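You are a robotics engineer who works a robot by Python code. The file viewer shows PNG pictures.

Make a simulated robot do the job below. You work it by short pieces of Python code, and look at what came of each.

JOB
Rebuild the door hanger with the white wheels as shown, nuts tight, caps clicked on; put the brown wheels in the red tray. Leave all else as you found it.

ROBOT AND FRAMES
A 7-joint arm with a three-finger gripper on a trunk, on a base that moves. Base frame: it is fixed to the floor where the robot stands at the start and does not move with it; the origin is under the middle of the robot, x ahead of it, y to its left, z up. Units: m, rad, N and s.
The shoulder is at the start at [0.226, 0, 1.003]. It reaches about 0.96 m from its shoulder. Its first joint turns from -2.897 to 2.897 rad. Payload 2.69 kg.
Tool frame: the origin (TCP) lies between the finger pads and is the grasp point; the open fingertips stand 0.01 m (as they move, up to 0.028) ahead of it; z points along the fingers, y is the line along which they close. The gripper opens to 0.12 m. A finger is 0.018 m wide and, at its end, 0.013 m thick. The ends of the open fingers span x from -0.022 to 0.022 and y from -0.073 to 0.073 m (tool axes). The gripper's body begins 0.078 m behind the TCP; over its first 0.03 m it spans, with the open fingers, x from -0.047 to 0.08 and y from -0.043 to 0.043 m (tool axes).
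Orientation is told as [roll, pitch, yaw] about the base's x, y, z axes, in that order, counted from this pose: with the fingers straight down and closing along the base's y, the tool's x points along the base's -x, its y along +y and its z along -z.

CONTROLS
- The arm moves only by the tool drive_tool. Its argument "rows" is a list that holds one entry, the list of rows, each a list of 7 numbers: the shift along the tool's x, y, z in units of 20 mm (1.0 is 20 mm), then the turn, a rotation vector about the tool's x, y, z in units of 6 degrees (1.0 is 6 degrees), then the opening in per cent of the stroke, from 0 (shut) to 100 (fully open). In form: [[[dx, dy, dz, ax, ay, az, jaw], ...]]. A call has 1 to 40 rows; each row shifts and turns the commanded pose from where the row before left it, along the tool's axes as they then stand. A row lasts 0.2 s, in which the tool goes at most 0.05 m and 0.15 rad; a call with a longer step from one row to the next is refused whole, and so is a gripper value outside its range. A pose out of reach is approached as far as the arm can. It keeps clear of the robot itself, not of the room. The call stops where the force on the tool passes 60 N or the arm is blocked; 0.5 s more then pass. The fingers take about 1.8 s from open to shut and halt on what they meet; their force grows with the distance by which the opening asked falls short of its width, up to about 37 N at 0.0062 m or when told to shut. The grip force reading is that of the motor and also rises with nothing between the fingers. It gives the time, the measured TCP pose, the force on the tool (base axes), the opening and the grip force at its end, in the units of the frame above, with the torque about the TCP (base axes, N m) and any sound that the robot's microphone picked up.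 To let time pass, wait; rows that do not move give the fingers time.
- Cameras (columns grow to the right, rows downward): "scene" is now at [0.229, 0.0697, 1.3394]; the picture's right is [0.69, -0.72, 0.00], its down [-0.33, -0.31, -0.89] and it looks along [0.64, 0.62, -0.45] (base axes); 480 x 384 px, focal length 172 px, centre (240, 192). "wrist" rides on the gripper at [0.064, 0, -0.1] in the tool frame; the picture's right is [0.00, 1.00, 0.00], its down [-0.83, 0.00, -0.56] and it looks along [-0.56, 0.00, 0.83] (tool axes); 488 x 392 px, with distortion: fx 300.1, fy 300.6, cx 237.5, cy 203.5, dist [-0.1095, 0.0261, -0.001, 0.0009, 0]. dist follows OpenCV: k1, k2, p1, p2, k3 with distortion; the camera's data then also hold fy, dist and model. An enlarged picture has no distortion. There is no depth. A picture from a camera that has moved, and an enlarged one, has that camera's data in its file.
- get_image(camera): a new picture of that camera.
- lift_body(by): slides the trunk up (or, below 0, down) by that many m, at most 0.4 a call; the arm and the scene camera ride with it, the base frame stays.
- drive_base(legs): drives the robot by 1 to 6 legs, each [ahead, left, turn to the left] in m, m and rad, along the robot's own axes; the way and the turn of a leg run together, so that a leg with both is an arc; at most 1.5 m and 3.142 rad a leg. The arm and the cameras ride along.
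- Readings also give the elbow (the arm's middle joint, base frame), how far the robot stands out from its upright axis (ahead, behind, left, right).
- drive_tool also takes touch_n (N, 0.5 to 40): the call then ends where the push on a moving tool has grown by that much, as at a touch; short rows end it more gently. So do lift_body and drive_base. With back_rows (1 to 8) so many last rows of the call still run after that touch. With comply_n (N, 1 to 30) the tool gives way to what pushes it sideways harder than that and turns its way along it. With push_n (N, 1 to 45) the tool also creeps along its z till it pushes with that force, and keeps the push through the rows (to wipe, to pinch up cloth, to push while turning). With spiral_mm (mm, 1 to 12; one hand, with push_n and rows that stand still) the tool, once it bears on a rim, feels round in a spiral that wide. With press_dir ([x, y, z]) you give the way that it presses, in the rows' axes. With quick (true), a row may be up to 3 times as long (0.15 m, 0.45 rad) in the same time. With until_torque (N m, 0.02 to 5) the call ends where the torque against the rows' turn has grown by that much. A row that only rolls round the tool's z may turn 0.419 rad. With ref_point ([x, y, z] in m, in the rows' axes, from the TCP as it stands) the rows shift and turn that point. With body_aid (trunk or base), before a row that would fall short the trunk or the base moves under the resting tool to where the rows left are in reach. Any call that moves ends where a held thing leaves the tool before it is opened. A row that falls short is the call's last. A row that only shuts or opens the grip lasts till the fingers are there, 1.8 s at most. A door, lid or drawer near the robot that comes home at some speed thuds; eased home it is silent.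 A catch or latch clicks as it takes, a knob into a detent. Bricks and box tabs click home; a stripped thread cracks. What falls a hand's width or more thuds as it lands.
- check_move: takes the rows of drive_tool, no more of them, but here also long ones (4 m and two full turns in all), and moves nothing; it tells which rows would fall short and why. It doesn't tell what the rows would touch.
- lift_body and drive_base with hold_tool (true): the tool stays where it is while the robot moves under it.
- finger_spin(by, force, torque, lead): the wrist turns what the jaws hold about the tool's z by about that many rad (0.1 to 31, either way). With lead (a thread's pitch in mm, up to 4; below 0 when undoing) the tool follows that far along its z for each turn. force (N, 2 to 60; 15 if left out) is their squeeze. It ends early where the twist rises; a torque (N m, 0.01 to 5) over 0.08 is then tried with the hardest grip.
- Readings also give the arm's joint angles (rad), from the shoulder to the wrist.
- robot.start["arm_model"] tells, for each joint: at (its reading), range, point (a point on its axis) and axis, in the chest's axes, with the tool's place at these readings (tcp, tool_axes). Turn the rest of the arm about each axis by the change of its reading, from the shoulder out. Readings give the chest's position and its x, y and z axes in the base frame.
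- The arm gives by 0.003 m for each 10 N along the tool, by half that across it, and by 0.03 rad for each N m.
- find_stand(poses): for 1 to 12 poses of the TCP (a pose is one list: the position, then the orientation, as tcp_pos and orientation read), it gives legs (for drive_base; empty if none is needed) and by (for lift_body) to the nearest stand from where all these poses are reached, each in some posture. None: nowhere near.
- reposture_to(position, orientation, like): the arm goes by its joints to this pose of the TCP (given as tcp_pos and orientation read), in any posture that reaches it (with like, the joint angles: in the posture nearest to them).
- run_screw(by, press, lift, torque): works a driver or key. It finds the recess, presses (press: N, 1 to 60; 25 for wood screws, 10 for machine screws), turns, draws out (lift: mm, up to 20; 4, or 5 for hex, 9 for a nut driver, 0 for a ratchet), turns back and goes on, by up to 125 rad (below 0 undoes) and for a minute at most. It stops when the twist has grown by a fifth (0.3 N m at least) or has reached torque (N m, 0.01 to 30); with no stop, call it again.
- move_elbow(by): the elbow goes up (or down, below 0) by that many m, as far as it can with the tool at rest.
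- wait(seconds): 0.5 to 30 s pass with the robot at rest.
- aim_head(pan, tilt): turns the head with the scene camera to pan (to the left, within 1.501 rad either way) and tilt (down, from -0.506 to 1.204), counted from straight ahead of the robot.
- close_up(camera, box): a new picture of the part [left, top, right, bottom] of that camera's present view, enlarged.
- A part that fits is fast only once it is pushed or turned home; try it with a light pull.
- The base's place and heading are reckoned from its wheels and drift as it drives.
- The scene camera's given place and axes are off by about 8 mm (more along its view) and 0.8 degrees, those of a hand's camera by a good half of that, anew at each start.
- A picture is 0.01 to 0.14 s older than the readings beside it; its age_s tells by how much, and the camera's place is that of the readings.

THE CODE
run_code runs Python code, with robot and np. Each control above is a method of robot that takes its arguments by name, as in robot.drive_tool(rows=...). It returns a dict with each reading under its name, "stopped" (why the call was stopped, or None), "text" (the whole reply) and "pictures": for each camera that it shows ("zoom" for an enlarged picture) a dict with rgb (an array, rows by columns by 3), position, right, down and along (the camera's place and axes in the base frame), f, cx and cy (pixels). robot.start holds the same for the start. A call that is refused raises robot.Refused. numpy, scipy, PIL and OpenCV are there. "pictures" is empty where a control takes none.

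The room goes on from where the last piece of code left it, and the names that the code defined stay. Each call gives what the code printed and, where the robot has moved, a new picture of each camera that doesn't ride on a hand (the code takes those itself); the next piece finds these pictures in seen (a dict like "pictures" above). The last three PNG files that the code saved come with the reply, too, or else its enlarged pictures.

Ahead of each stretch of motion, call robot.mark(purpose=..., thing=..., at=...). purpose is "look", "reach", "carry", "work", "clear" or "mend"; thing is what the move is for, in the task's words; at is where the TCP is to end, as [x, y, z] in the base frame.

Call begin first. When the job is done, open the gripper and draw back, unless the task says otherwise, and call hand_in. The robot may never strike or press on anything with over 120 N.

Request:
begin()

```text
The code runs in /workdir/runs/start0.
time_s: 0.0
tcp_pos: [0.5399, -0.0335, 0.9986]
orientation: [0.001, 0.0, 0.001]
contact_force: [0.0, 0.0, -0.8]
ft_torque: [-0.01, -0.01, -0.01]
width: 0.12
gripper_force: 0.1
joint angles: [1.333, 1.908, -1.021, 2.194, -0.965, 1.78, -2.119]
elbow: [0.3364, -0.3143, 1.137]
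trunk travel left (down, up): [-0.58, 0.034]
robot x, y, heading: [0.0021, 0.0005, -0.003]
stands out: [0.59, 0.306, 0.306, 0.388]
chest position: [0.1261, -0.0003, 1.0023]
chest axes: [[1.0, 0.0, 0.0], [0.0, 1.0, 0.0], [0.0, 0.0, 1.0]]
head pan, tilt: [0.763, 0.469]
at 0 s; pictures: scene
```

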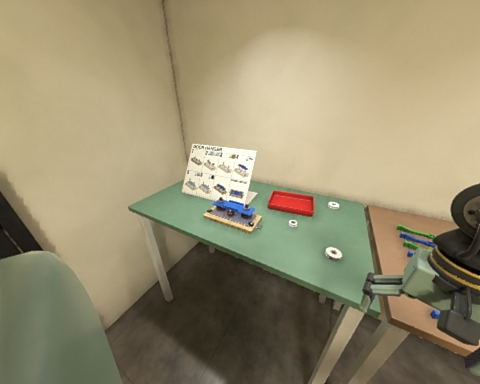

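```python
import numpy as np, json
from PIL import Image
print(robot.start.keys())
print({k:v for k,v in robot.start.items() if k not in ('pictures','text')})
r=robot.close_up(camera='scene',box=[175,135,265,207])
print(r['text'])
p=r['pictures']['zoom']; print({k:v for k,v in p.items() if k!='rgb'}, p['rgb'].shape)
Image.fromarray(p['rgb']).save('a.png')
r=robot.close_up(camera='scene',box=[195,180,275,244])
Image.fromarray(r['pictures']['zoom']['rgb']).save('b.png')
r=robot.close_up(camera='scene',box=[250,175,370,271])
Image.fromarray(r['pictures']['zoom']['rgb']).save('c.png')
```

```text
dict_keys(['stopped', 'text', 'time_s', 'tcp_pos', 'orientation', 'contact_force', 'ft_torque', 'width', 'gripper_force', 'joint angles', 'elbow', 'trunk travel left (down, up)', 'robot x, y, heading', 'stands out', 'chest position', 'chest axes', 'head pan, tilt', 'pictures', 'arm_model'])
{'stopped': None, 'time_s': 0.0, 'tcp_pos': [0.5399, -0.0335, 0.9986], 'orientation': [0.001, 0.0, 0.001], 'contact_force': [0.0, 0.0, -0.8], 'ft_torque': [-0.01, -0.01, -0.01], 'width': 0.12, 'gripper_force': 0.1, 'joint angles': [1.333, 1.908, -1.021, 2.194, -0.965, 1.78, -2.119], 'elbow': [0.3364, -0.3143, 1.137], 'trunk travel left (down, up)': [-0.58, 0.034], 'robot x, y, heading': [0.0021, 0.0005, -0.003], 'stands out': [0.59, 0.306, 0.306, 0.388], 'chest position': [0.1261, -0.0003, 1.0023], 'chest axes': [[1.0, 0.0, 0.0], [0.0, 1.0, 0.0], [0.0, 0.0, 1.0]], 'head pan, tilt': [0.763, 0.469], 'arm_model': {'at': [1.33291, 1.90747, -1.02032, 2.19458, -0.96552, 1.78006, -2.11866], 'range': [[-2.86234, 2.86234], [-1.15192, 2.16421], [-2.56563, 2.56563], [0.03491, 2.56563], [-2.86234, 2.86234], [-2.00713, 2.00713], [-3.00197, 3.00197]], 'point': [[0.1, 0.0, 0.1], [0.1, 0.0, 0.0], [0.124, -0.0991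, 0.0357], [0.2079, -0.3172, 0.1364], [0.2891, -0.2397, 0.1799], [0.4138, -0.0352, 0.2308], [0.4138, -0.0352, 0.1608]], 'axis': [[0.0, 0.0, -1.0], [-0.9718, -0.2356, 0.0], [0.2224, -0.9173, 0.3304], [-0.5747, 0.1504, 0.8044], [0.5094, 0.8351, 0.2077], [-0.8537, 0.5207, 0.0001], [0.0, 0.0001, -1.0]], 'slides': [False, False, False, False, False, False, False], 'tcp': [0.4138, -0.0352, -0.0046], 'tool_axes': [[-1.0, -0.0001, 0.0], [-0.0001, 1.0, 0.0001], [0.0, 0.0001, -1.0]]}}
5.33 times; it has an f, cx and cy of its own
{'position': array([0.229 , 0.0697, 1.3394]), 'right': array([ 0.6906, -0.7232,  0.    ]), 'down': array([-0.3275, -0.3128, -0.8916]), 'along': array([ 0.6448,  0.6157, -0.4529]), 'f': 919.1, 'cx': 346.7, 'cy': 304.0, 'age_s': 0.053} (384, 480, 3)
at 0 s; pictures: a.png, b.png, c.png
```

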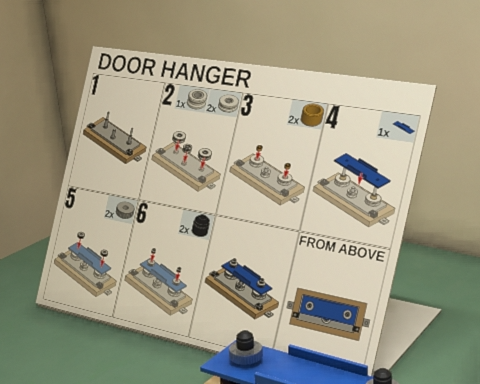

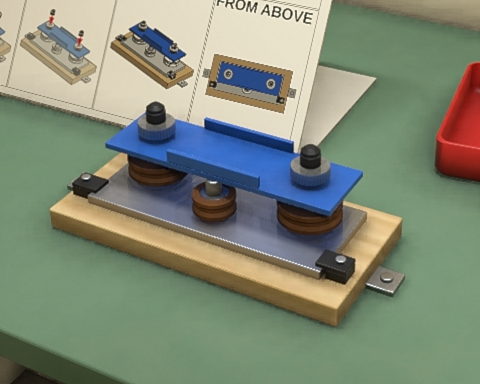

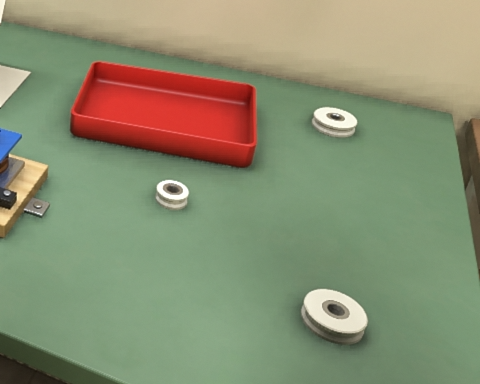

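```python
def zoom(cam,box,name,scale=2):
    r=robot.close_up(camera=cam,box=box)
    p=r['pictures']['zoom']
    im=Image.fromarray(p['rgb'])
    im=im.resize((im.width*scale,im.height*scale),Image.LANCZOS)
    im.save(name)
    return p
z1=zoom('scene',[182,140,226,176],'a.png')
z2=zoom('scene',[214,145,258,181],'b.png')
z3=zoom('scene',[180,168,252,206],'c.png')
```

```text
at 0 s; pictures: a.png, b.png, c.png
```

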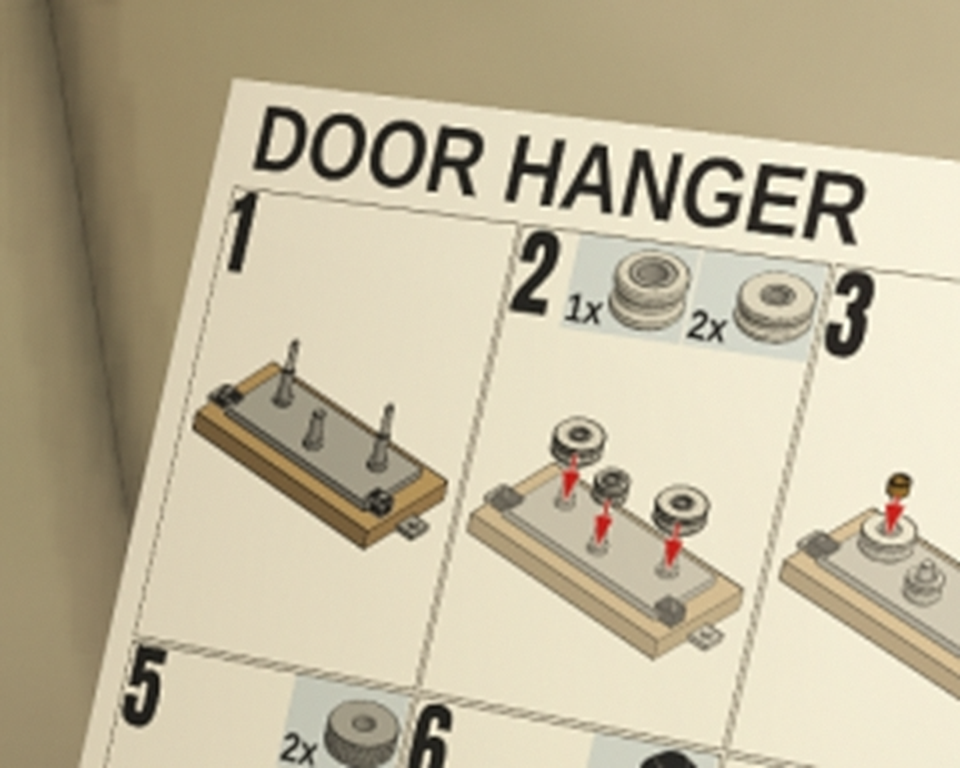

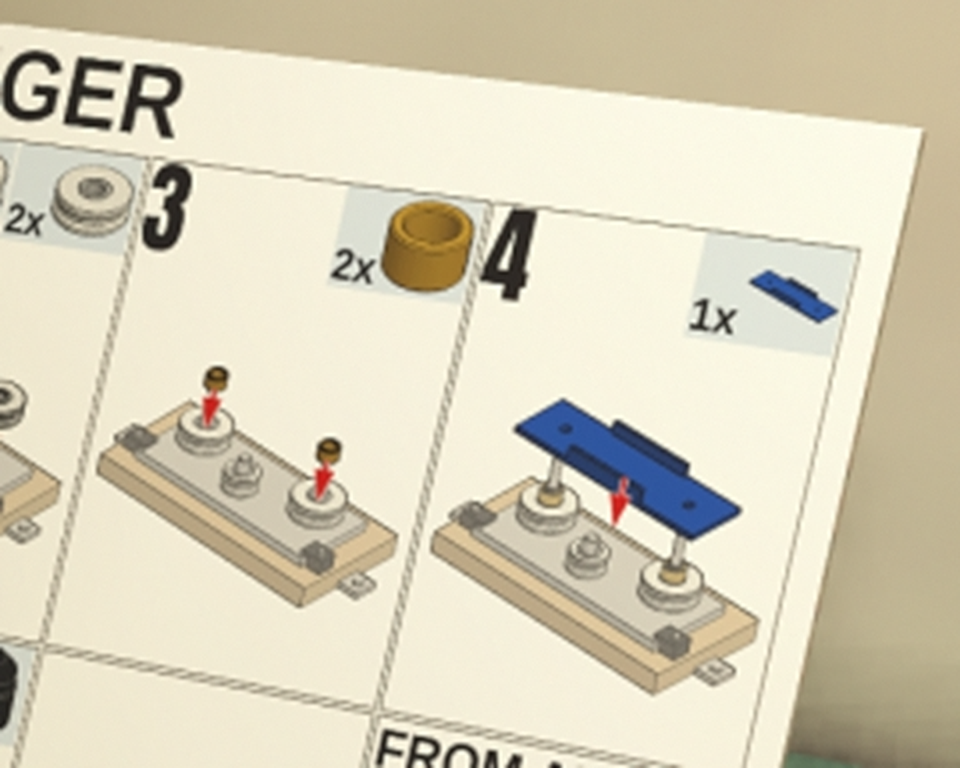

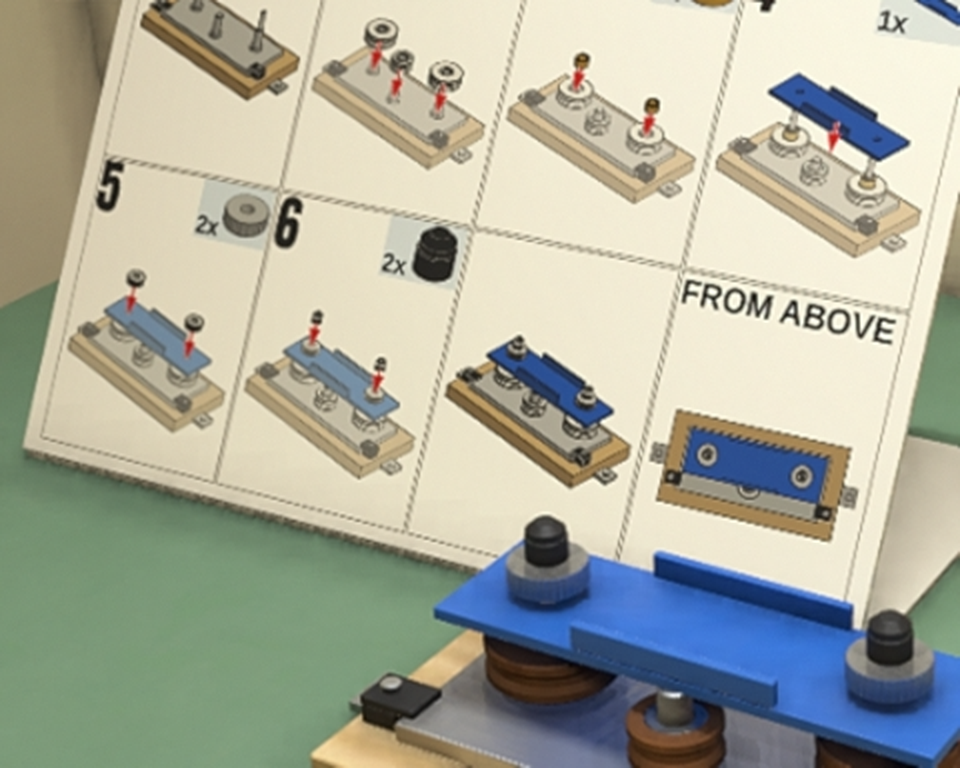

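```python
S0=robot.start['pictures']['scene']
print({k:v for k,v in S0.items() if k!='rgb'})
Image.fromarray(S0['rgb']).resize((1440,1152),Image.LANCZOS).save('a.png')
z2=zoom('scene',[205,190,265,238],'b.png')
w=robot.get_image(camera='wrist')
W0=w['pictures']['wrist']
print({k:v for k,v in W0.items() if k!='rgb'})
Image.fromarray(W0['rgb']).resize((976,784),Image.LANCZOS).save('c.png')
```

```text
{'position': array([0.229 , 0.0697, 1.3394]), 'right': array([ 0.6906, -0.7232,  0.    ]), 'down': array([-0.3275, -0.3128, -0.8916]), 'along': array([ 0.6448,  0.6157, -0.4529]), 'f': 172.3, 'cx': 240.0, 'cy': 192.0, 'age_s': 0.053}
{'position': array([ 0.4764, -0.0379,  1.0974]), 'right': array([-5.1e-03,  1.0e+00,  1.0e-04]), 'down': array([0.831 , 0.0042, 0.5562]), 'along': array([ 0.5562,  0.003 , -0.8311]), 'f': 300.1, 'cx': 237.5, 'cy': 203.5, 'fy': 300.6, 'dist': array([-0.1095,  0.0261, -0.001 ,  0.0009,  0.    ]), 'model': 'radial', 'age_s': 0.026}
at 0 s; pictures: a.png, b.png, c.png
```

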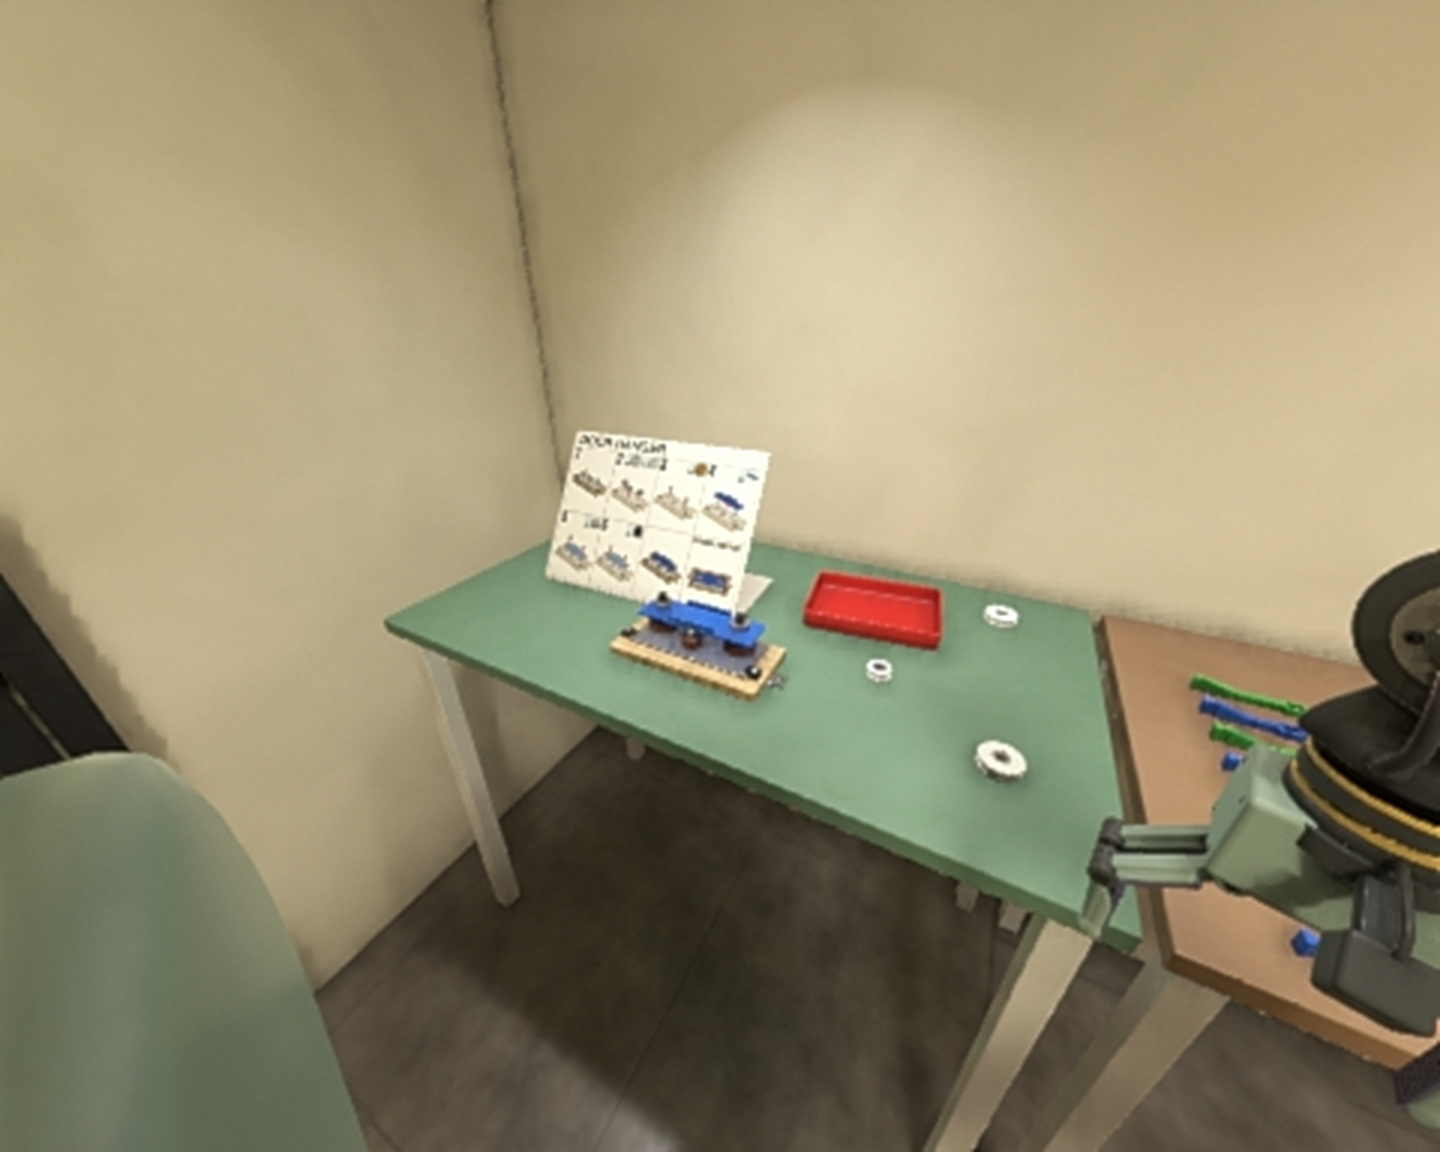

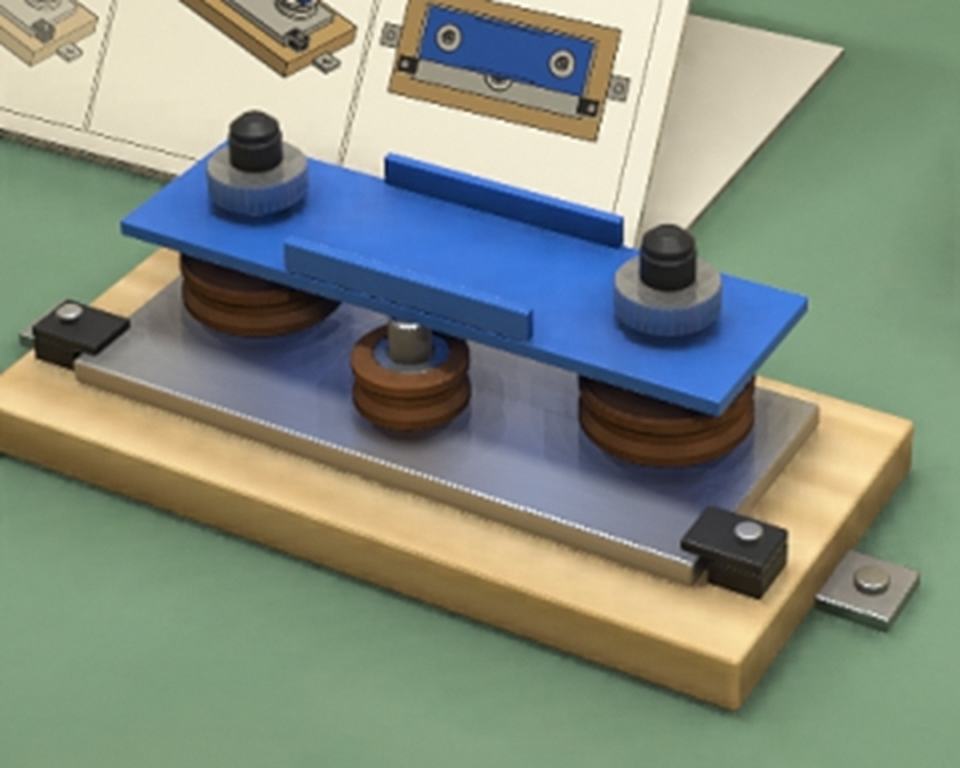

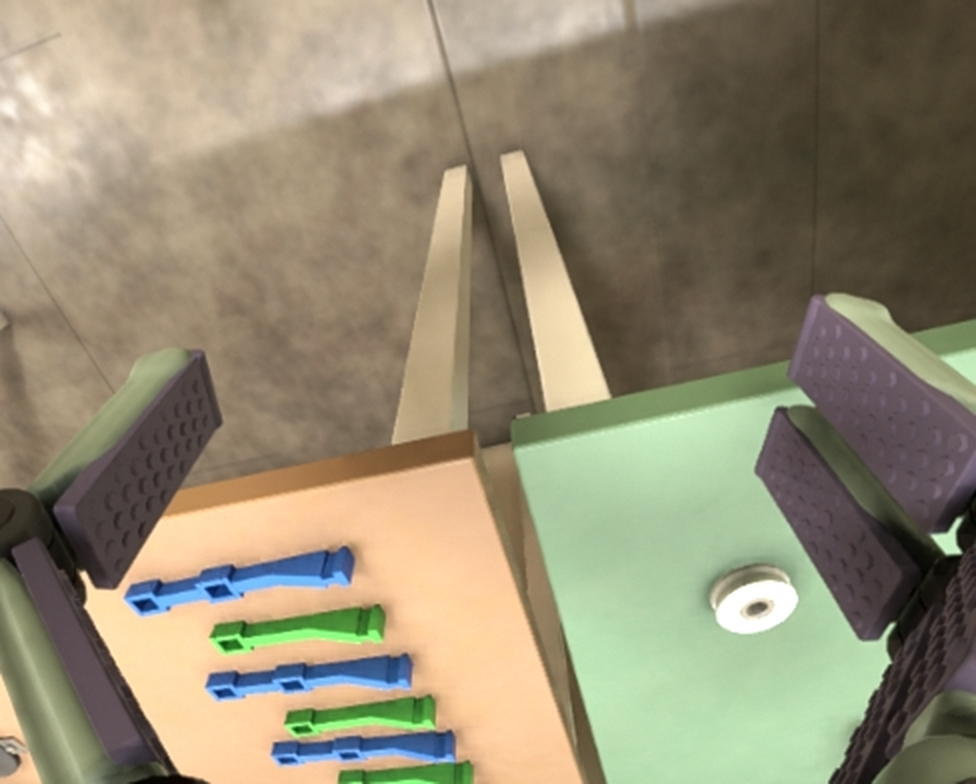

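```python
import cv2
from scipy.spatial.transform import Rotation as Rot
from scipy.optimize import least_squares
np.set_printoptions(precision=4,suppress=True,linewidth=150)
def camR(p):
    M=np.array([p['right'],p['down'],p['along']]).T
    u,s,vt=np.linalg.svd(M); return u@vt
def ray(p,u,v):
    if 'dist' in p:
        K=np.array([[p['f'],0,p['cx']],[0,p.get('fy',p['f']),p['cy']],[0,0,1]])
        x,y=cv2.undistortPoints(np.array([[[u,v]]],float),K,np.array(p['dist']))[0,0]
    else:
        x,y=(u-p['cx'])/p['f'],(v-p['cy'])/p.get('fy',p['f'])
    d=camR(p)@np.array([x,y,1.]); return np.array(p['position']),d/np.linalg.norm(d)
def proj(p,X):
    X=np.atleast_2d(np.array(X,float))
    c=(X-np.array(p['position']))@camR(p)
    x=c[:,0]/c[:,2]; y=c[:,1]/c[:,2]
    if 'dist' in p:
        k1,k2,p1,p2,k3=p['dist']; r2=x*x+y*y; s=1+k1*r2+k2*r2*r2+k3*r2**3
        x,y=x*s+2*p1*x*y+p2*(r2+2*x*x), y*s+p1*(r2+2*y*y)+2*p2*x*y
    return np.stack([p['f']*x+p['cx'],p.get('fy',p['f'])*y+p['cy']],1)
def onz(p,u,v,z):
    o,d=ray(p,u,v); return o+d*(z-o[2])/d[2]
def tri(rays):
    A=np.zeros((3,3)); b=np.zeros(3)
    for o,d in rays:
        M=np.eye(3)-np.outer(d,d); A+=M; b+=M@o
    X=np.linalg.solve(A,b)
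    return X,[float(np.linalg.norm(np.cross(X-o,d))) for o,d in rays]
print('wheel',tri([ray(S0,333.7,253),ray(W0,378.5,303.5)]))
print('corner',tri([ray(S0,1140/3,938/3),ray(W0,514/2,446/2)]))
print('corner brown',tri([ray(S0,1166/3,952/3),ray(W0,474/2,456/2)]))
print('leg foot', onz(W0,512/2,153/2,0), onz(W0,456/2,168/2,0), onz(S0,508/3,903/3,0))
for z in (0.72,0.75,0.78):
    print(z)
    for n,(u,v) in dict(FL=(385,622),FR=(1140,938),BR=(1089,611),bFL=(611,655),bFR=(753,698),bBR=(786,660),w1=(1001,762),w2=(879,672),w3=(1001,618),tFL=(806,622),tFR=(940,648),sheetL=(546,577)).items():
        print(n,onz(S0,u/3,v/3,z))
print('wall',onz(S0,316/3,992/3,0),onz(S0,595/3,728/3,0))
```

```text
wheel (array([0.7792, 0.138 , 0.8696]), [0.001823915115771993, 0.0018239151157720115])
corner (array([ 0.663 , -0.0163,  0.8576]), [0.002245816117151912, 0.0022458161171516598])
corner brown (array([ 0.6801, -0.037 ,  0.8424]), [0.0010017136689688716, 0.0010017136689688339])
leg foot [0.6796 0.0275 0.    ] [ 0.7057 -0.0702  0.    ] [0.4323 1.0107 0.    ]
0.72
FL [0.4246 1.2993 0.72  ]
FR [ 0.7905 -0.0401  0.72  ]
BR [1.5754 0.1641 0.72  ]
bFL [0.7012 0.8271 0.72  ]
bFR [0.8001 0.5326 0.72  ]
bBR [0.9334 0.5593 0.72  ]
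w1 [0.9514 0.1578 0.72  ]
w2 [1.0266 0.4054 0.72  ]
w3 [1.4006 0.3022 0.72  ]
tFL [1.0792 0.6138 0.72  ]
tFR [1.1876 0.3534 0.72  ]
sheetL [0.7899 1.2395 0.72  ]
0.75
FL [0.4151 1.2398 0.75  ]
FR [ 0.7633 -0.0348  0.75  ]
BR [1.5102 0.1596 0.75  ]
bFL [0.6783 0.7904 0.75  ]
bFR [0.7724 0.5102 0.75  ]
bBR [0.8992 0.5356 0.75  ]
w1 [0.9164 0.1535 0.75  ]
w2 [0.988  0.3891 0.75  ]
w3 [1.3438 0.2909 0.75  ]
tFL [1.038  0.5875 0.75  ]
tFR [1.1412 0.3397 0.75  ]
sheetL [0.7628 1.1828 0.75  ]
0.78
FL [0.4056 1.1802 0.78  ]
FR [ 0.7361 -0.0295  0.78  ]
BR [1.445 0.155 0.78 ]
bFL [0.6554 0.7537 0.78  ]
bFR [0.7448 0.4878 0.78  ]
bBR [0.8651 0.5119 0.78  ]
w1 [0.8815 0.1492 0.78  ]
w2 [0.9494 0.3729 0.78  ]
w3 [1.2871 0.2796 0.78  ]
tFL [0.9969 0.5611 0.78  ]
tFR [1.0948 0.326  0.78  ]
sheetL [0.7356 1.1262 0.78  ]
wall [0.0476 1.1331 0.    ] [0.9436 1.3783 0.    ]
at 0 s; pictures: none, as the robot has not moved
```

```python
z=0.857
for n,(u,v) in dict(FL=(385,622),FR=(1140,938),BR=(1089,611),bFL=(611,655),bFR=(753,698),bBR=(786,660),w1=(1001,762),w2=(879,672),w3=(1001,618),tFL=(806,622),tFR=(940,648),sheetL=(546,577),sheetR=(735,612)).items():
    print(n,onz(S0,u/3,v/3,z))
print(tri([ray(S0,1089/3,611/3),ray(S0,1089/3,611/3+0.01)]) if 0 else '')
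for n,(u,v) in dict(capL=(255,120),capR=(668,235),mid=(410,325)).items():
    print(n,onz(z2,u/2,v/2,0.935),onz(z2,u/2,v/2,0.91))
```

```text
FL [0.3813 1.0273 0.857 ]
FR [ 0.6663 -0.0158  0.857 ]
BR [1.2776 0.1433 0.857 ]
bFL [0.5967 0.6596 0.857 ]
bFR [0.6738 0.4302 0.857 ]
bBR [0.7776 0.451  0.857 ]
w1 [0.7916 0.1383 0.857 ]
w2 [0.8502 0.3311 0.857 ]
w3 [1.1415 0.2507 0.857 ]
tFL [0.8912 0.4935 0.857 ]
tFR [0.9756 0.2907 0.857 ]
sheetL [0.6659 0.9807 0.857 ]
sheetR [0.8304 0.6064 0.857 ]

capL [0.6978 0.6458 0.935 ] [0.7268 0.6814 0.91  ]
capR [0.7342 0.5099 0.935 ] [0.7654 0.5371 0.91  ]
mid [0.6517 0.5289 0.935 ] [0.6779 0.5573 0.91  ]
at 0 s; pictures: none, as the robot has not moved
```

```python
h=0.267
poses=[[0.70,0.645,0.95,0,0,h],[0.735,0.51,0.95,0,0,h],[0.70,0.645,1.03,0,0,h],[0.72,0.58,0.94,0,0,h+1.57],[0.72,0.58,0.94,0,0,h-1.57],[0.79,0.138,0.885,0,0,h],[0.85,0.33,0.885,0,0,h],[1.13,0.25,0.885,0,0,h],[1.13,0.25,0.96,0,0,h],[0.97,0.43,0.9,0,0,h]]
r=robot.find_stand(poses=poses); print(r['text'])
z=zoom('scene',[0,150,240,342],'a.png')
z=zoom('scene',[320,190,350,214],'b.png')
z=zoom('scene',[318,241,348,265],'c.png')
```

```text
legs: [[0.375, 0.3, 0.0]]
by: 0.0
at 0 s; pictures: scene, a.png, b.png, c.png
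```

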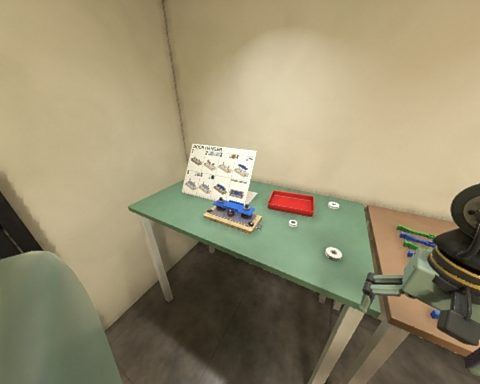

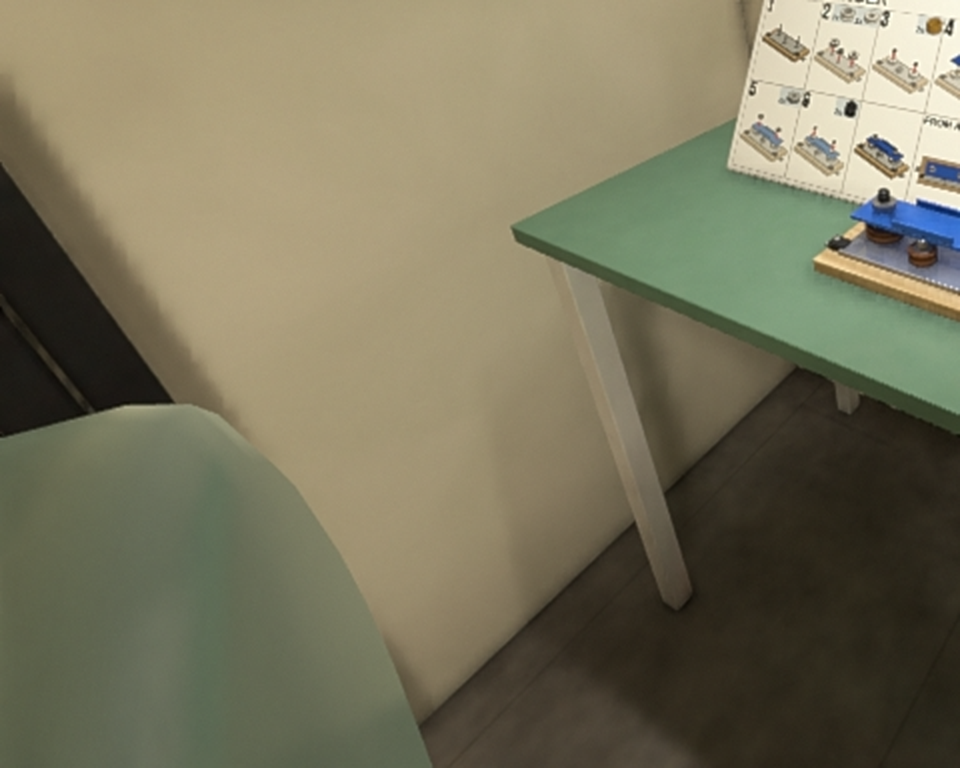

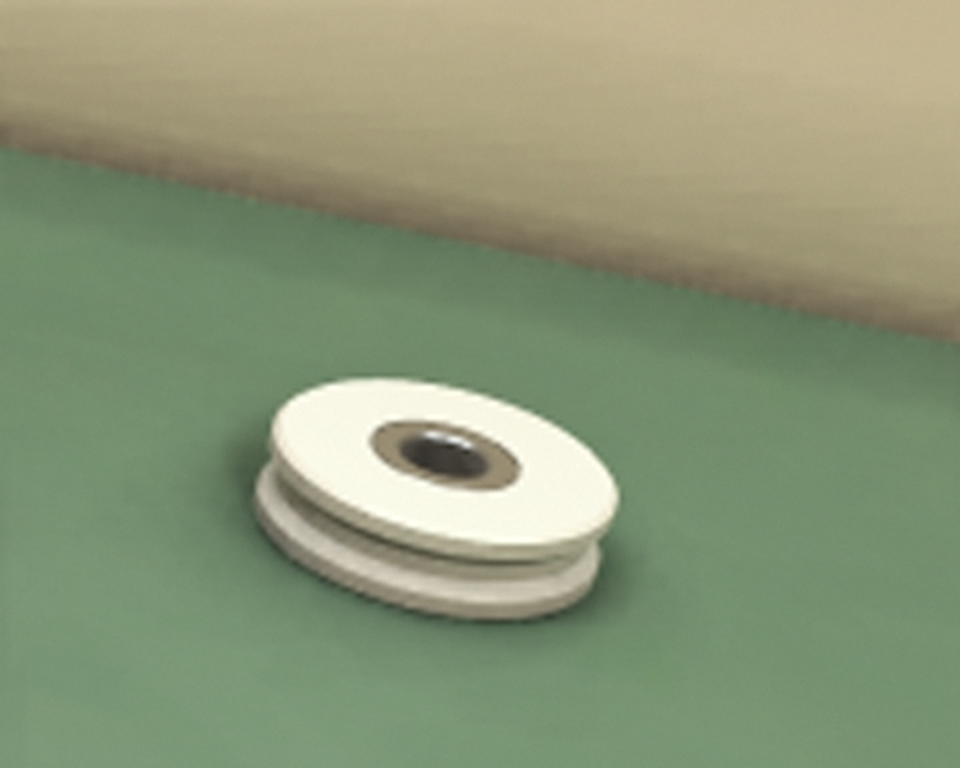

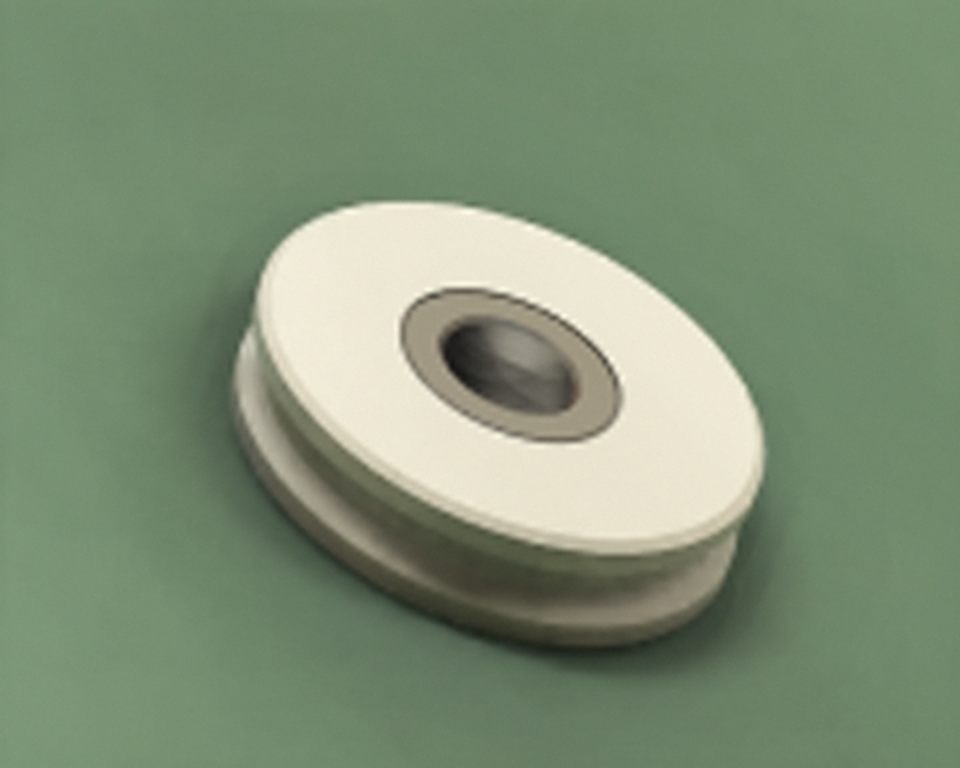

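```python
AM=robot.start['arm_model']
q0=np.array(AM['at']); PT=np.array(AM['point']); AX=np.array(AM['axis']); AX/=np.linalg.norm(AX,axis=1)[:,None]
RNG=np.array(AM['range'])
def fk(q,all=False):
    R=np.eye(3); t=np.zeros(3); pts=[]
    for i in range(7):
        pts.append(R@PT[i]+t)
        Ri=Rot.from_rotvec(AX[i]*(q[i]-q0[i])).as_matrix()
        t=R@(PT[i]-Ri@PT[i])+t; R=R@Ri
    p=R@np.array(AM['tcp'])+t; T=R@np.array(AM['tool_axes']).T
    return (p,T,pts) if all else (p,T)
R0=np.diag([-1.,1,-1])
def ori2R(o): return Rot.from_euler('xyz',o).as_matrix()@R0
def R2ori(R): return Rot.from_matrix(R@R0.T).as_euler('xyz')
def ik(p,R,chest,head,qs,w=0.003):
    Rc=Rot.from_euler('z',head).as_matrix()
    pl=Rc.T@(np.array(p)-chest); Rl=Rc.T@R
    def f(q):
        a,T=fk(q); return np.r_[a-pl,0.3*Rot.from_matrix(T@Rl.T).as_rotvec(),w*(q-qs)]
    s=least_squares(f,np.clip(qs,RNG[:,0]+1e-3,RNG[:,1]-1e-3),bounds=(RNG[:,0],RNG[:,1]))
    return s.x,np.linalg.norm(s.fun[:6])
def uv2xy(u,v): return np.array([u*np.cos(h)-v*np.sin(h),u*np.sin(h)+v*np.cos(h)])
for (u,v,hd) in [(0.32,0.16,h),(0.32,0.22,h)]:
    b=uv2xy(u,v); chest=np.r_[b+0.124*np.array([np.cos(hd),np.sin(hd)]),1.0023]
    print('stand',b,hd)
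    for P in poses:
        q,e=ik(P[:3],ori2R(P[3:]),chest,hd,q0)
        print(np.array(P),q.round(2),round(e,4),'elbow',(fk(q,True)[2][3]).round(2))
```

```text
stand [0.2664 0.2388] 0.267
[0.7   0.645 0.95  0.    0.    0.267] [ 0.38  2.08 -1.37  2.   -1.03  1.52 -1.49] 0.0001 elbow [ 0.4  -0.08  0.18]
[0.735 0.51  0.95  0.    0.    0.267] [ 0.87  2.07 -1.21  2.24 -0.97  1.52 -1.7 ] 0.0 elbow [ 0.33 -0.22  0.18]
[0.7   0.645 1.03  0.    0.    0.267] [ 0.39  2.16 -1.26  1.86 -0.91  1.66 -1.54] 0.0001 elbow [ 0.38 -0.08  0.21]
[0.72  0.58  0.94  0.    0.    1.837] [ 0.51  1.79 -1.19  2.14 -1.17  1.76 -3.  ] 0.0 elbow [ 0.42 -0.14  0.09]
[ 0.72   0.58   0.94   0.     0.    -1.303] [ 0.64  2.16 -1.35  2.14 -0.96  1.42 -0.05] 0.0001 elbow [ 0.36 -0.15  0.21]
[0.79  0.138 0.885 0.    0.    0.267] [ 1.87  1.62 -1.23  2.28 -1.31  1.8  -2.7 ] 0.0 elbow [ 0.02 -0.35  0.03]
[0.85  0.33  0.885 0.    0.    0.267] [ 1.32  1.76 -1.32  2.21 -1.27  1.65 -2.22] 0.0 elbow [ 0.22 -0.33  0.08]
[1.13  0.25  0.885 0.    0.    0.267] [ 0.87  1.74 -1.51  1.04 -1.45  1.71 -2.96] 0.0001 elbow [ 0.36 -0.25  0.06]
[1.13  0.25  0.96  0.    0.    0.267] [ 0.81  1.8  -1.38  0.92 -1.5   1.86 -3.  ] 0.0006 elbow [ 0.37 -0.23  0.09]
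[0.97  0.43  0.9   0.    0.    0.267] [ 0.89  1.8  -1.42  1.72 -1.32  1.68 -2.28] 0.0 elbow [ 0.35 -0.25  0.09]
stand [0.2506 0.2966] 0.267
[0.7   0.645 0.95  0.    0.    0.267] [ 0.59  2.1  -1.31  2.12 -0.99  1.5  -1.57] 0.0 elbow [ 0.37 -0.14  0.19]
[0.735 0.51  0.95  0.    0.    0.267] [ 1.06  2.   -1.15  2.3  -0.98  1.57 -1.81] 0.0 elbow [ 0.28 -0.26  0.16]
[0.7   0.645 1.03  0.    0.    0.267] [ 0.6   2.16 -1.17  1.98 -0.87  1.65 -1.62] 0.0 elbow [ 0.36 -0.14  0.21]
[0.72  0.58  0.94  0.    0.    1.837] [ 0.59  1.57 -1.04  2.23 -1.23  1.99 -3.  ] 0.0001 elbow [ 0.42 -0.18  0.02]
[ 0.72   0.58   0.94   0.     0.    -1.303] [ 0.86  2.16 -1.29  2.23 -0.94  1.41 -0.17] 0.0001 elbow [ 0.32 -0.2   0.21]
[0.79  0.138 0.885 0.    0.    0.267] [ 1.92  1.63 -1.27  2.14 -1.36  1.8  -2.89] 0.0 elbow [ 0.01 -0.35  0.03]
[0.85  0.33  0.885 0.    0.    0.267] [ 1.44  1.73 -1.32  2.16 -1.29  1.69 -2.38] 0.0 elbow [ 0.18 -0.35  0.07]
[1.13  0.25  0.885 0.    0.    0.267] [ 0.93  1.69 -1.42  1.02 -1.57  1.74 -3.  ] 0.0201 elbow [ 0.34 -0.26  0.05]
[1.13  0.25  0.96  0.    0.    0.267] [ 0.9   1.77 -1.33  0.97 -1.57  1.85 -3.  ] 0.029 elbow [ 0.35 -0.25  0.08]
[0.97  0.43  0.9   0.    0.    0.267] [ 1.    1.79 -1.42  1.71 -1.34  1.69 -2.4 ] 0.0 elbow [ 0.32 -0.28  0.08]
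at 0 s; pictures: none, as the robot has not moved
```

```python
b=uv2xy(0.325,0.15); th=h+0.003
M=np.array([[np.sin(th)/th,-(1-np.cos(th))/th],[(1-np.cos(th))/th,np.sin(th)/th]])
al=np.linalg.solve(M,b); print(b,al)
robot.mark(purpose='reach',thing='door hanger',at=[float(x) for x in np.r_[uv2xy(0.865,0.116),0.9986]])
r=robot.drive_base(legs=[[float(al[0]),float(al[1]),float(th)]]); print(r['text'])
r=robot.aim_head(pan=0.35,tilt=0.85); print(r['text'])
```

```text
[0.2739 0.2304] [0.3034 0.1921]
time_s: 2.5
tcp_pos: [0.8038, 0.3336, 0.9979]
orientation: [0.0, 0.0, 0.263]
contact_force: [0.4, 0.5, 0.4]
ft_torque: [-0.05, -0.01, 0.01]
width: 0.12
gripper_force: 0.0
joint angles: [1.333, 1.908, -1.021, 2.194, -0.965, 1.78, -2.119]
elbow: [0.6814, 0.0089, 1.1392]
trunk travel left (down, up): [-0.58, 0.034]
robot x, y, heading: [0.2749, 0.2269, 0.258]
stands out: [0.59, 0.306, 0.306, 0.388]
chest position: [0.3952, 0.261, 1.0025]
chest axes: [[0.9654, 0.2606, -0.0001], [-0.2606, 0.9654, -0.0001], [0.0001, 0.0001, 1.0]]
head pan, tilt: [0.763, 0.469]
time_s: 3.8
tcp_pos: [0.8041, 0.3339, 0.998]
orientation: [0.0, 0.0, 0.263]
contact_force: [1.1, 0.4, 0.0]
ft_torque: [-0.02, 0.0, -0.03]
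width: 0.12
gripper_force: 0.1
joint angles: [1.333, 1.908, -1.021, 2.194, -0.965, 1.78, -2.119]
elbow: [0.6786, 0.0105, 1.1391]
trunk travel left (down, up): [-0.58, 0.034]
robot x, y, heading: [0.2753, 0.2272, 0.258]
stands out: [0.59, 0.306, 0.306, 0.388]
chest position: [0.3955, 0.2613, 1.0025]
chest axes: [[0.9654, 0.2607, 0.0], [-0.2607, 0.9654, 0.0], [0.0, 0.0, 1.0]]
head pan, tilt: [0.353, 0.85]
at 4 s; pictures: scene
```

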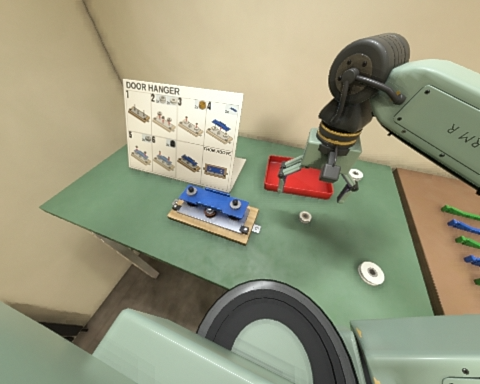

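```python
S1=seen['scene']; print({k:v for k,v in S1.items() if k!='rgb'})
def zoomc(cam,u,v,w,name=None,scale=2):
    W,H=(480,384) if cam=='scene' else (488,392)
    hh=w*H/W
    l=min(max(u-w/2,0),W-w); t=min(max(v-hh/2,0),H-hh)
    r=robot.close_up(camera=cam,box=[float(l),float(t),float(l+w),float(t+hh)])
    p=r['pictures']['zoom']
    if name:
        im=Image.fromarray(p['rgb']); im.resize((im.width*scale,im.height*scale),Image.LANCZOS).save(name)
    return p
Z1=zoomc('scene',214,211,100,'a.png')
Z1s=zoomc('scene',183,135,135,'b.png')
W1=robot.get_image(camera='wrist')['pictures']['wrist']
Image.fromarray(W1['rgb']).resize((976,784),Image.LANCZOS).save('c.png')
```

```text
{'position': array([0.4935, 0.3176, 1.3036]), 'right': array([ 0.5776, -0.8163,  0.    ]), 'down': array([-0.6135, -0.4341, -0.6596]), 'along': array([ 0.5385,  0.381 , -0.7516]), 'f': 172.3, 'cx': 240.0, 'cy': 192.0, 'age_s': 0.039}
at 4 s; pictures: a.png, b.png, c.png
```

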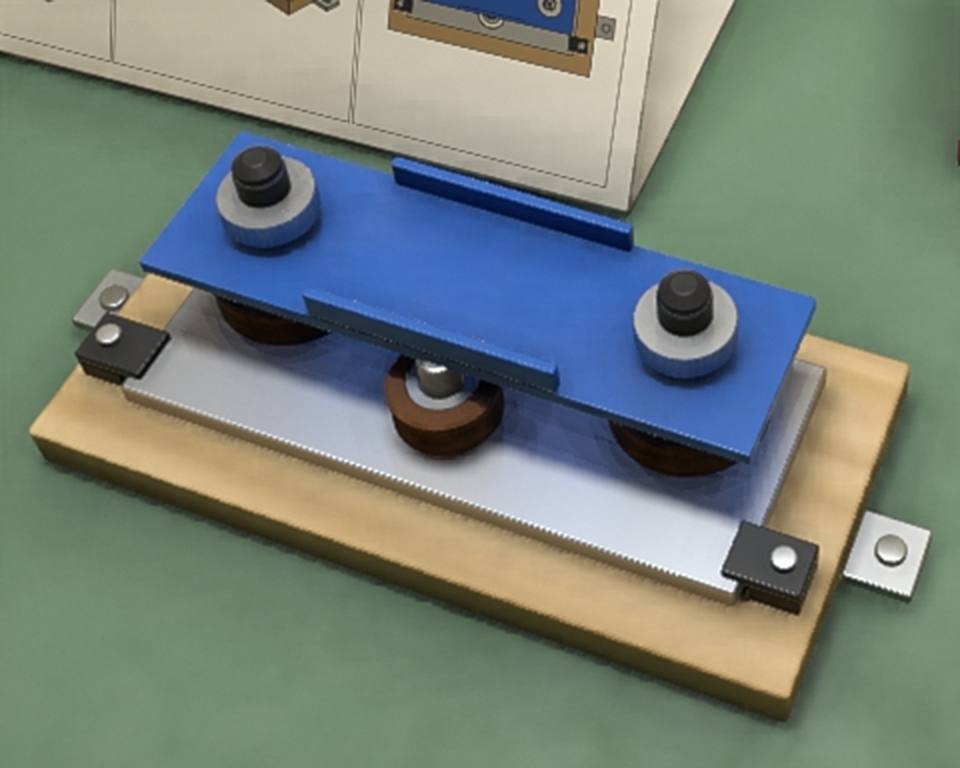

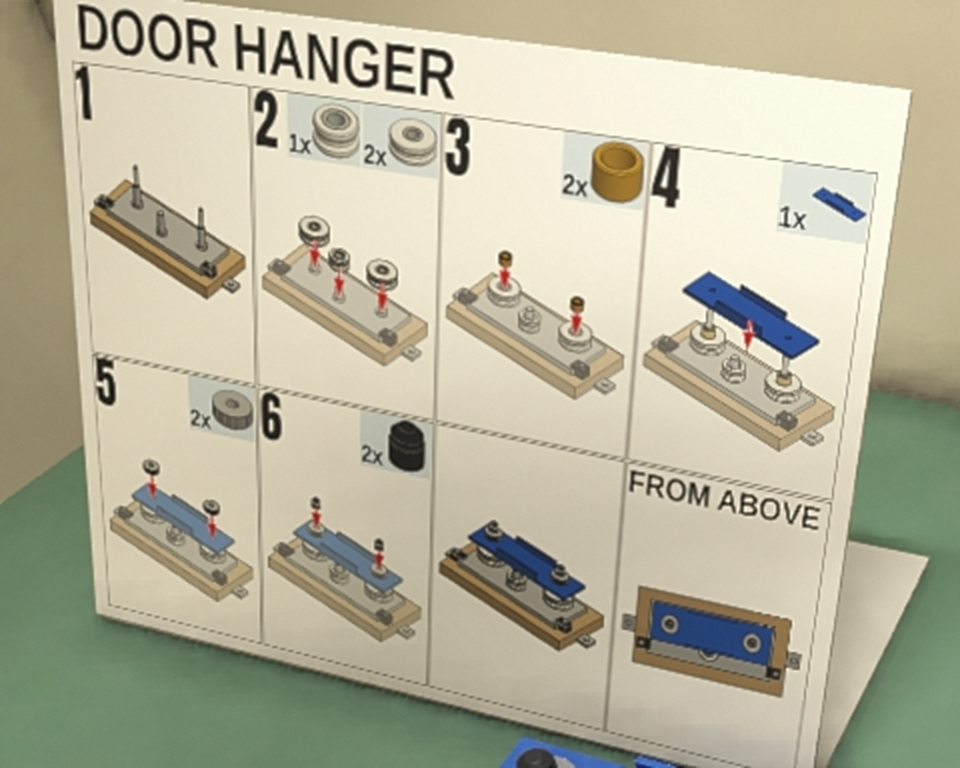

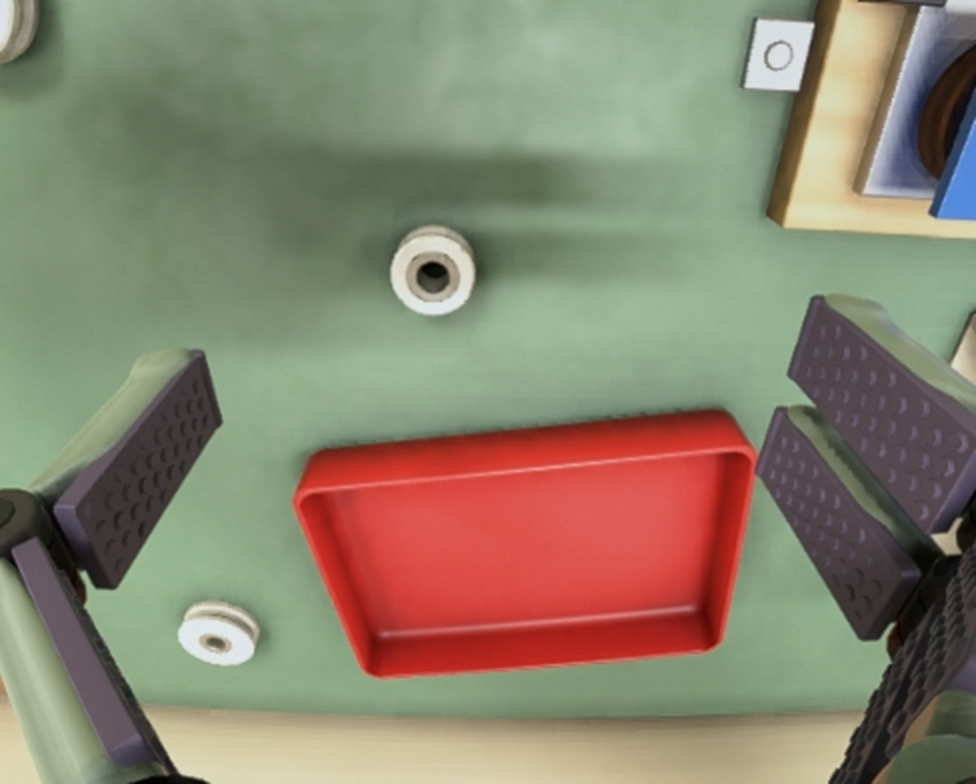

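```python
def state():
    return robot.get_image(camera='wrist')
st=state(); print(st['text']); print(st.keys())
Wa=zoomc('wrist',216,137,81,'a.png')
Wb=zoomc('wrist',420,60,150,'b.png')
Wc=zoomc('wrist',108,319,81,'c.png')
Sa=zoomc('scene',305,216,80); Sb=zoomc('scene',356,174,80); Sc=zoomc('scene',372,272,80); Sd=zoomc('scene',236,218,80); Se=zoomc('scene',195,205,80)
print({k:v for k,v in Wa.items() if k!='rgb'})
```

```text
taken
dict_keys(['stopped', 'text', 'taken', 'pictures'])
{'position': array([0.7435, 0.3167, 1.0963]), 'right': array([-0.266 ,  0.964 ,  0.0008]), 'down': array([0.8011, 0.2208, 0.5564]), 'along': array([ 0.5362,  0.1486, -0.8309]), 'f': 1769.2, 'cx': 373.3, 'cy': 592.1, 'age_s': 0.045}
at 4 s; pictures: a.png, b.png, c.png
```

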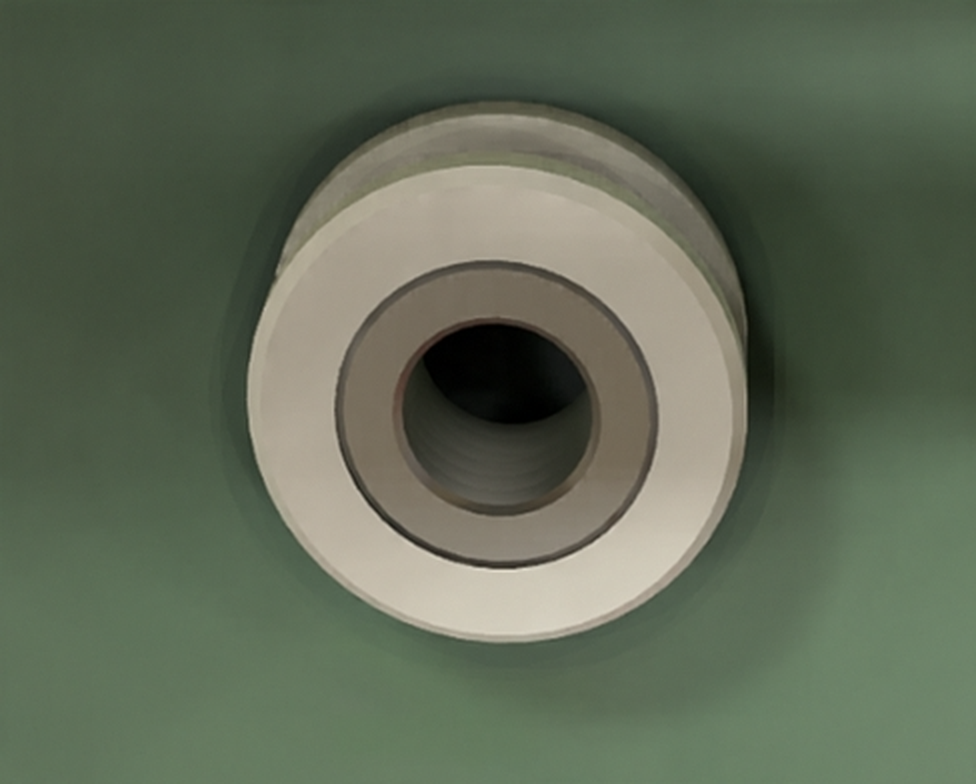

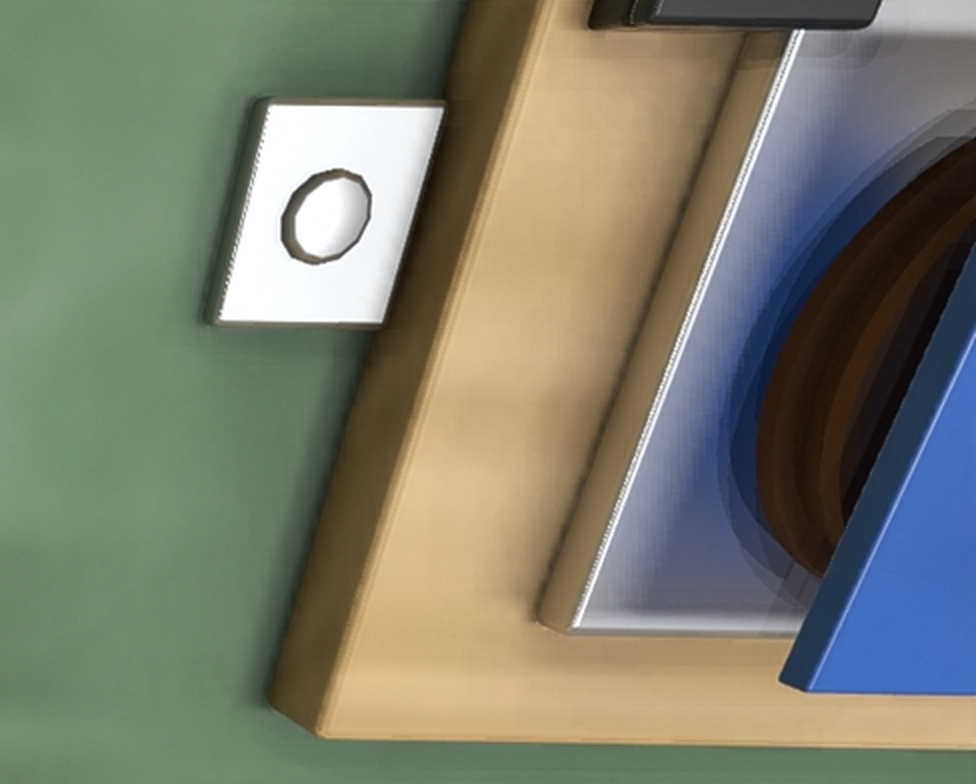

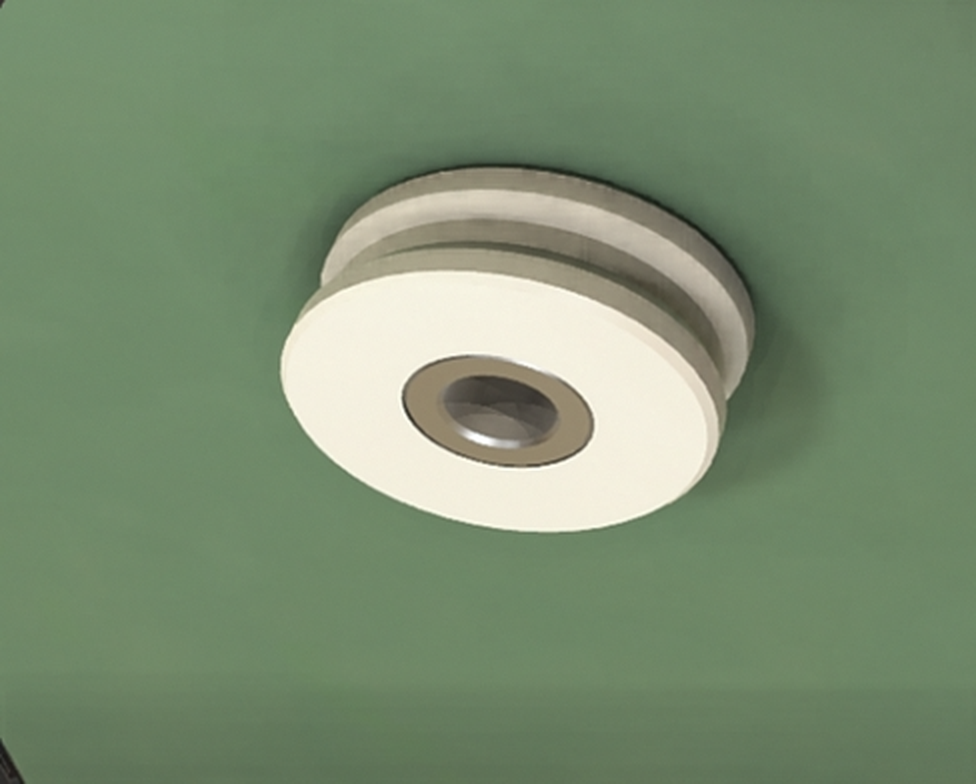

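```python
def show(p,name,scale=2):
    im=Image.fromarray(p['rgb']); im.resize((im.width*scale,im.height*scale),Image.LANCZOS).save(name)
show(Sa,'a.png'); show(Sd,'b.png'); show(Se,'c.png')
```

```text
at 4 s; pictures: a.png, b.png, c.png
```

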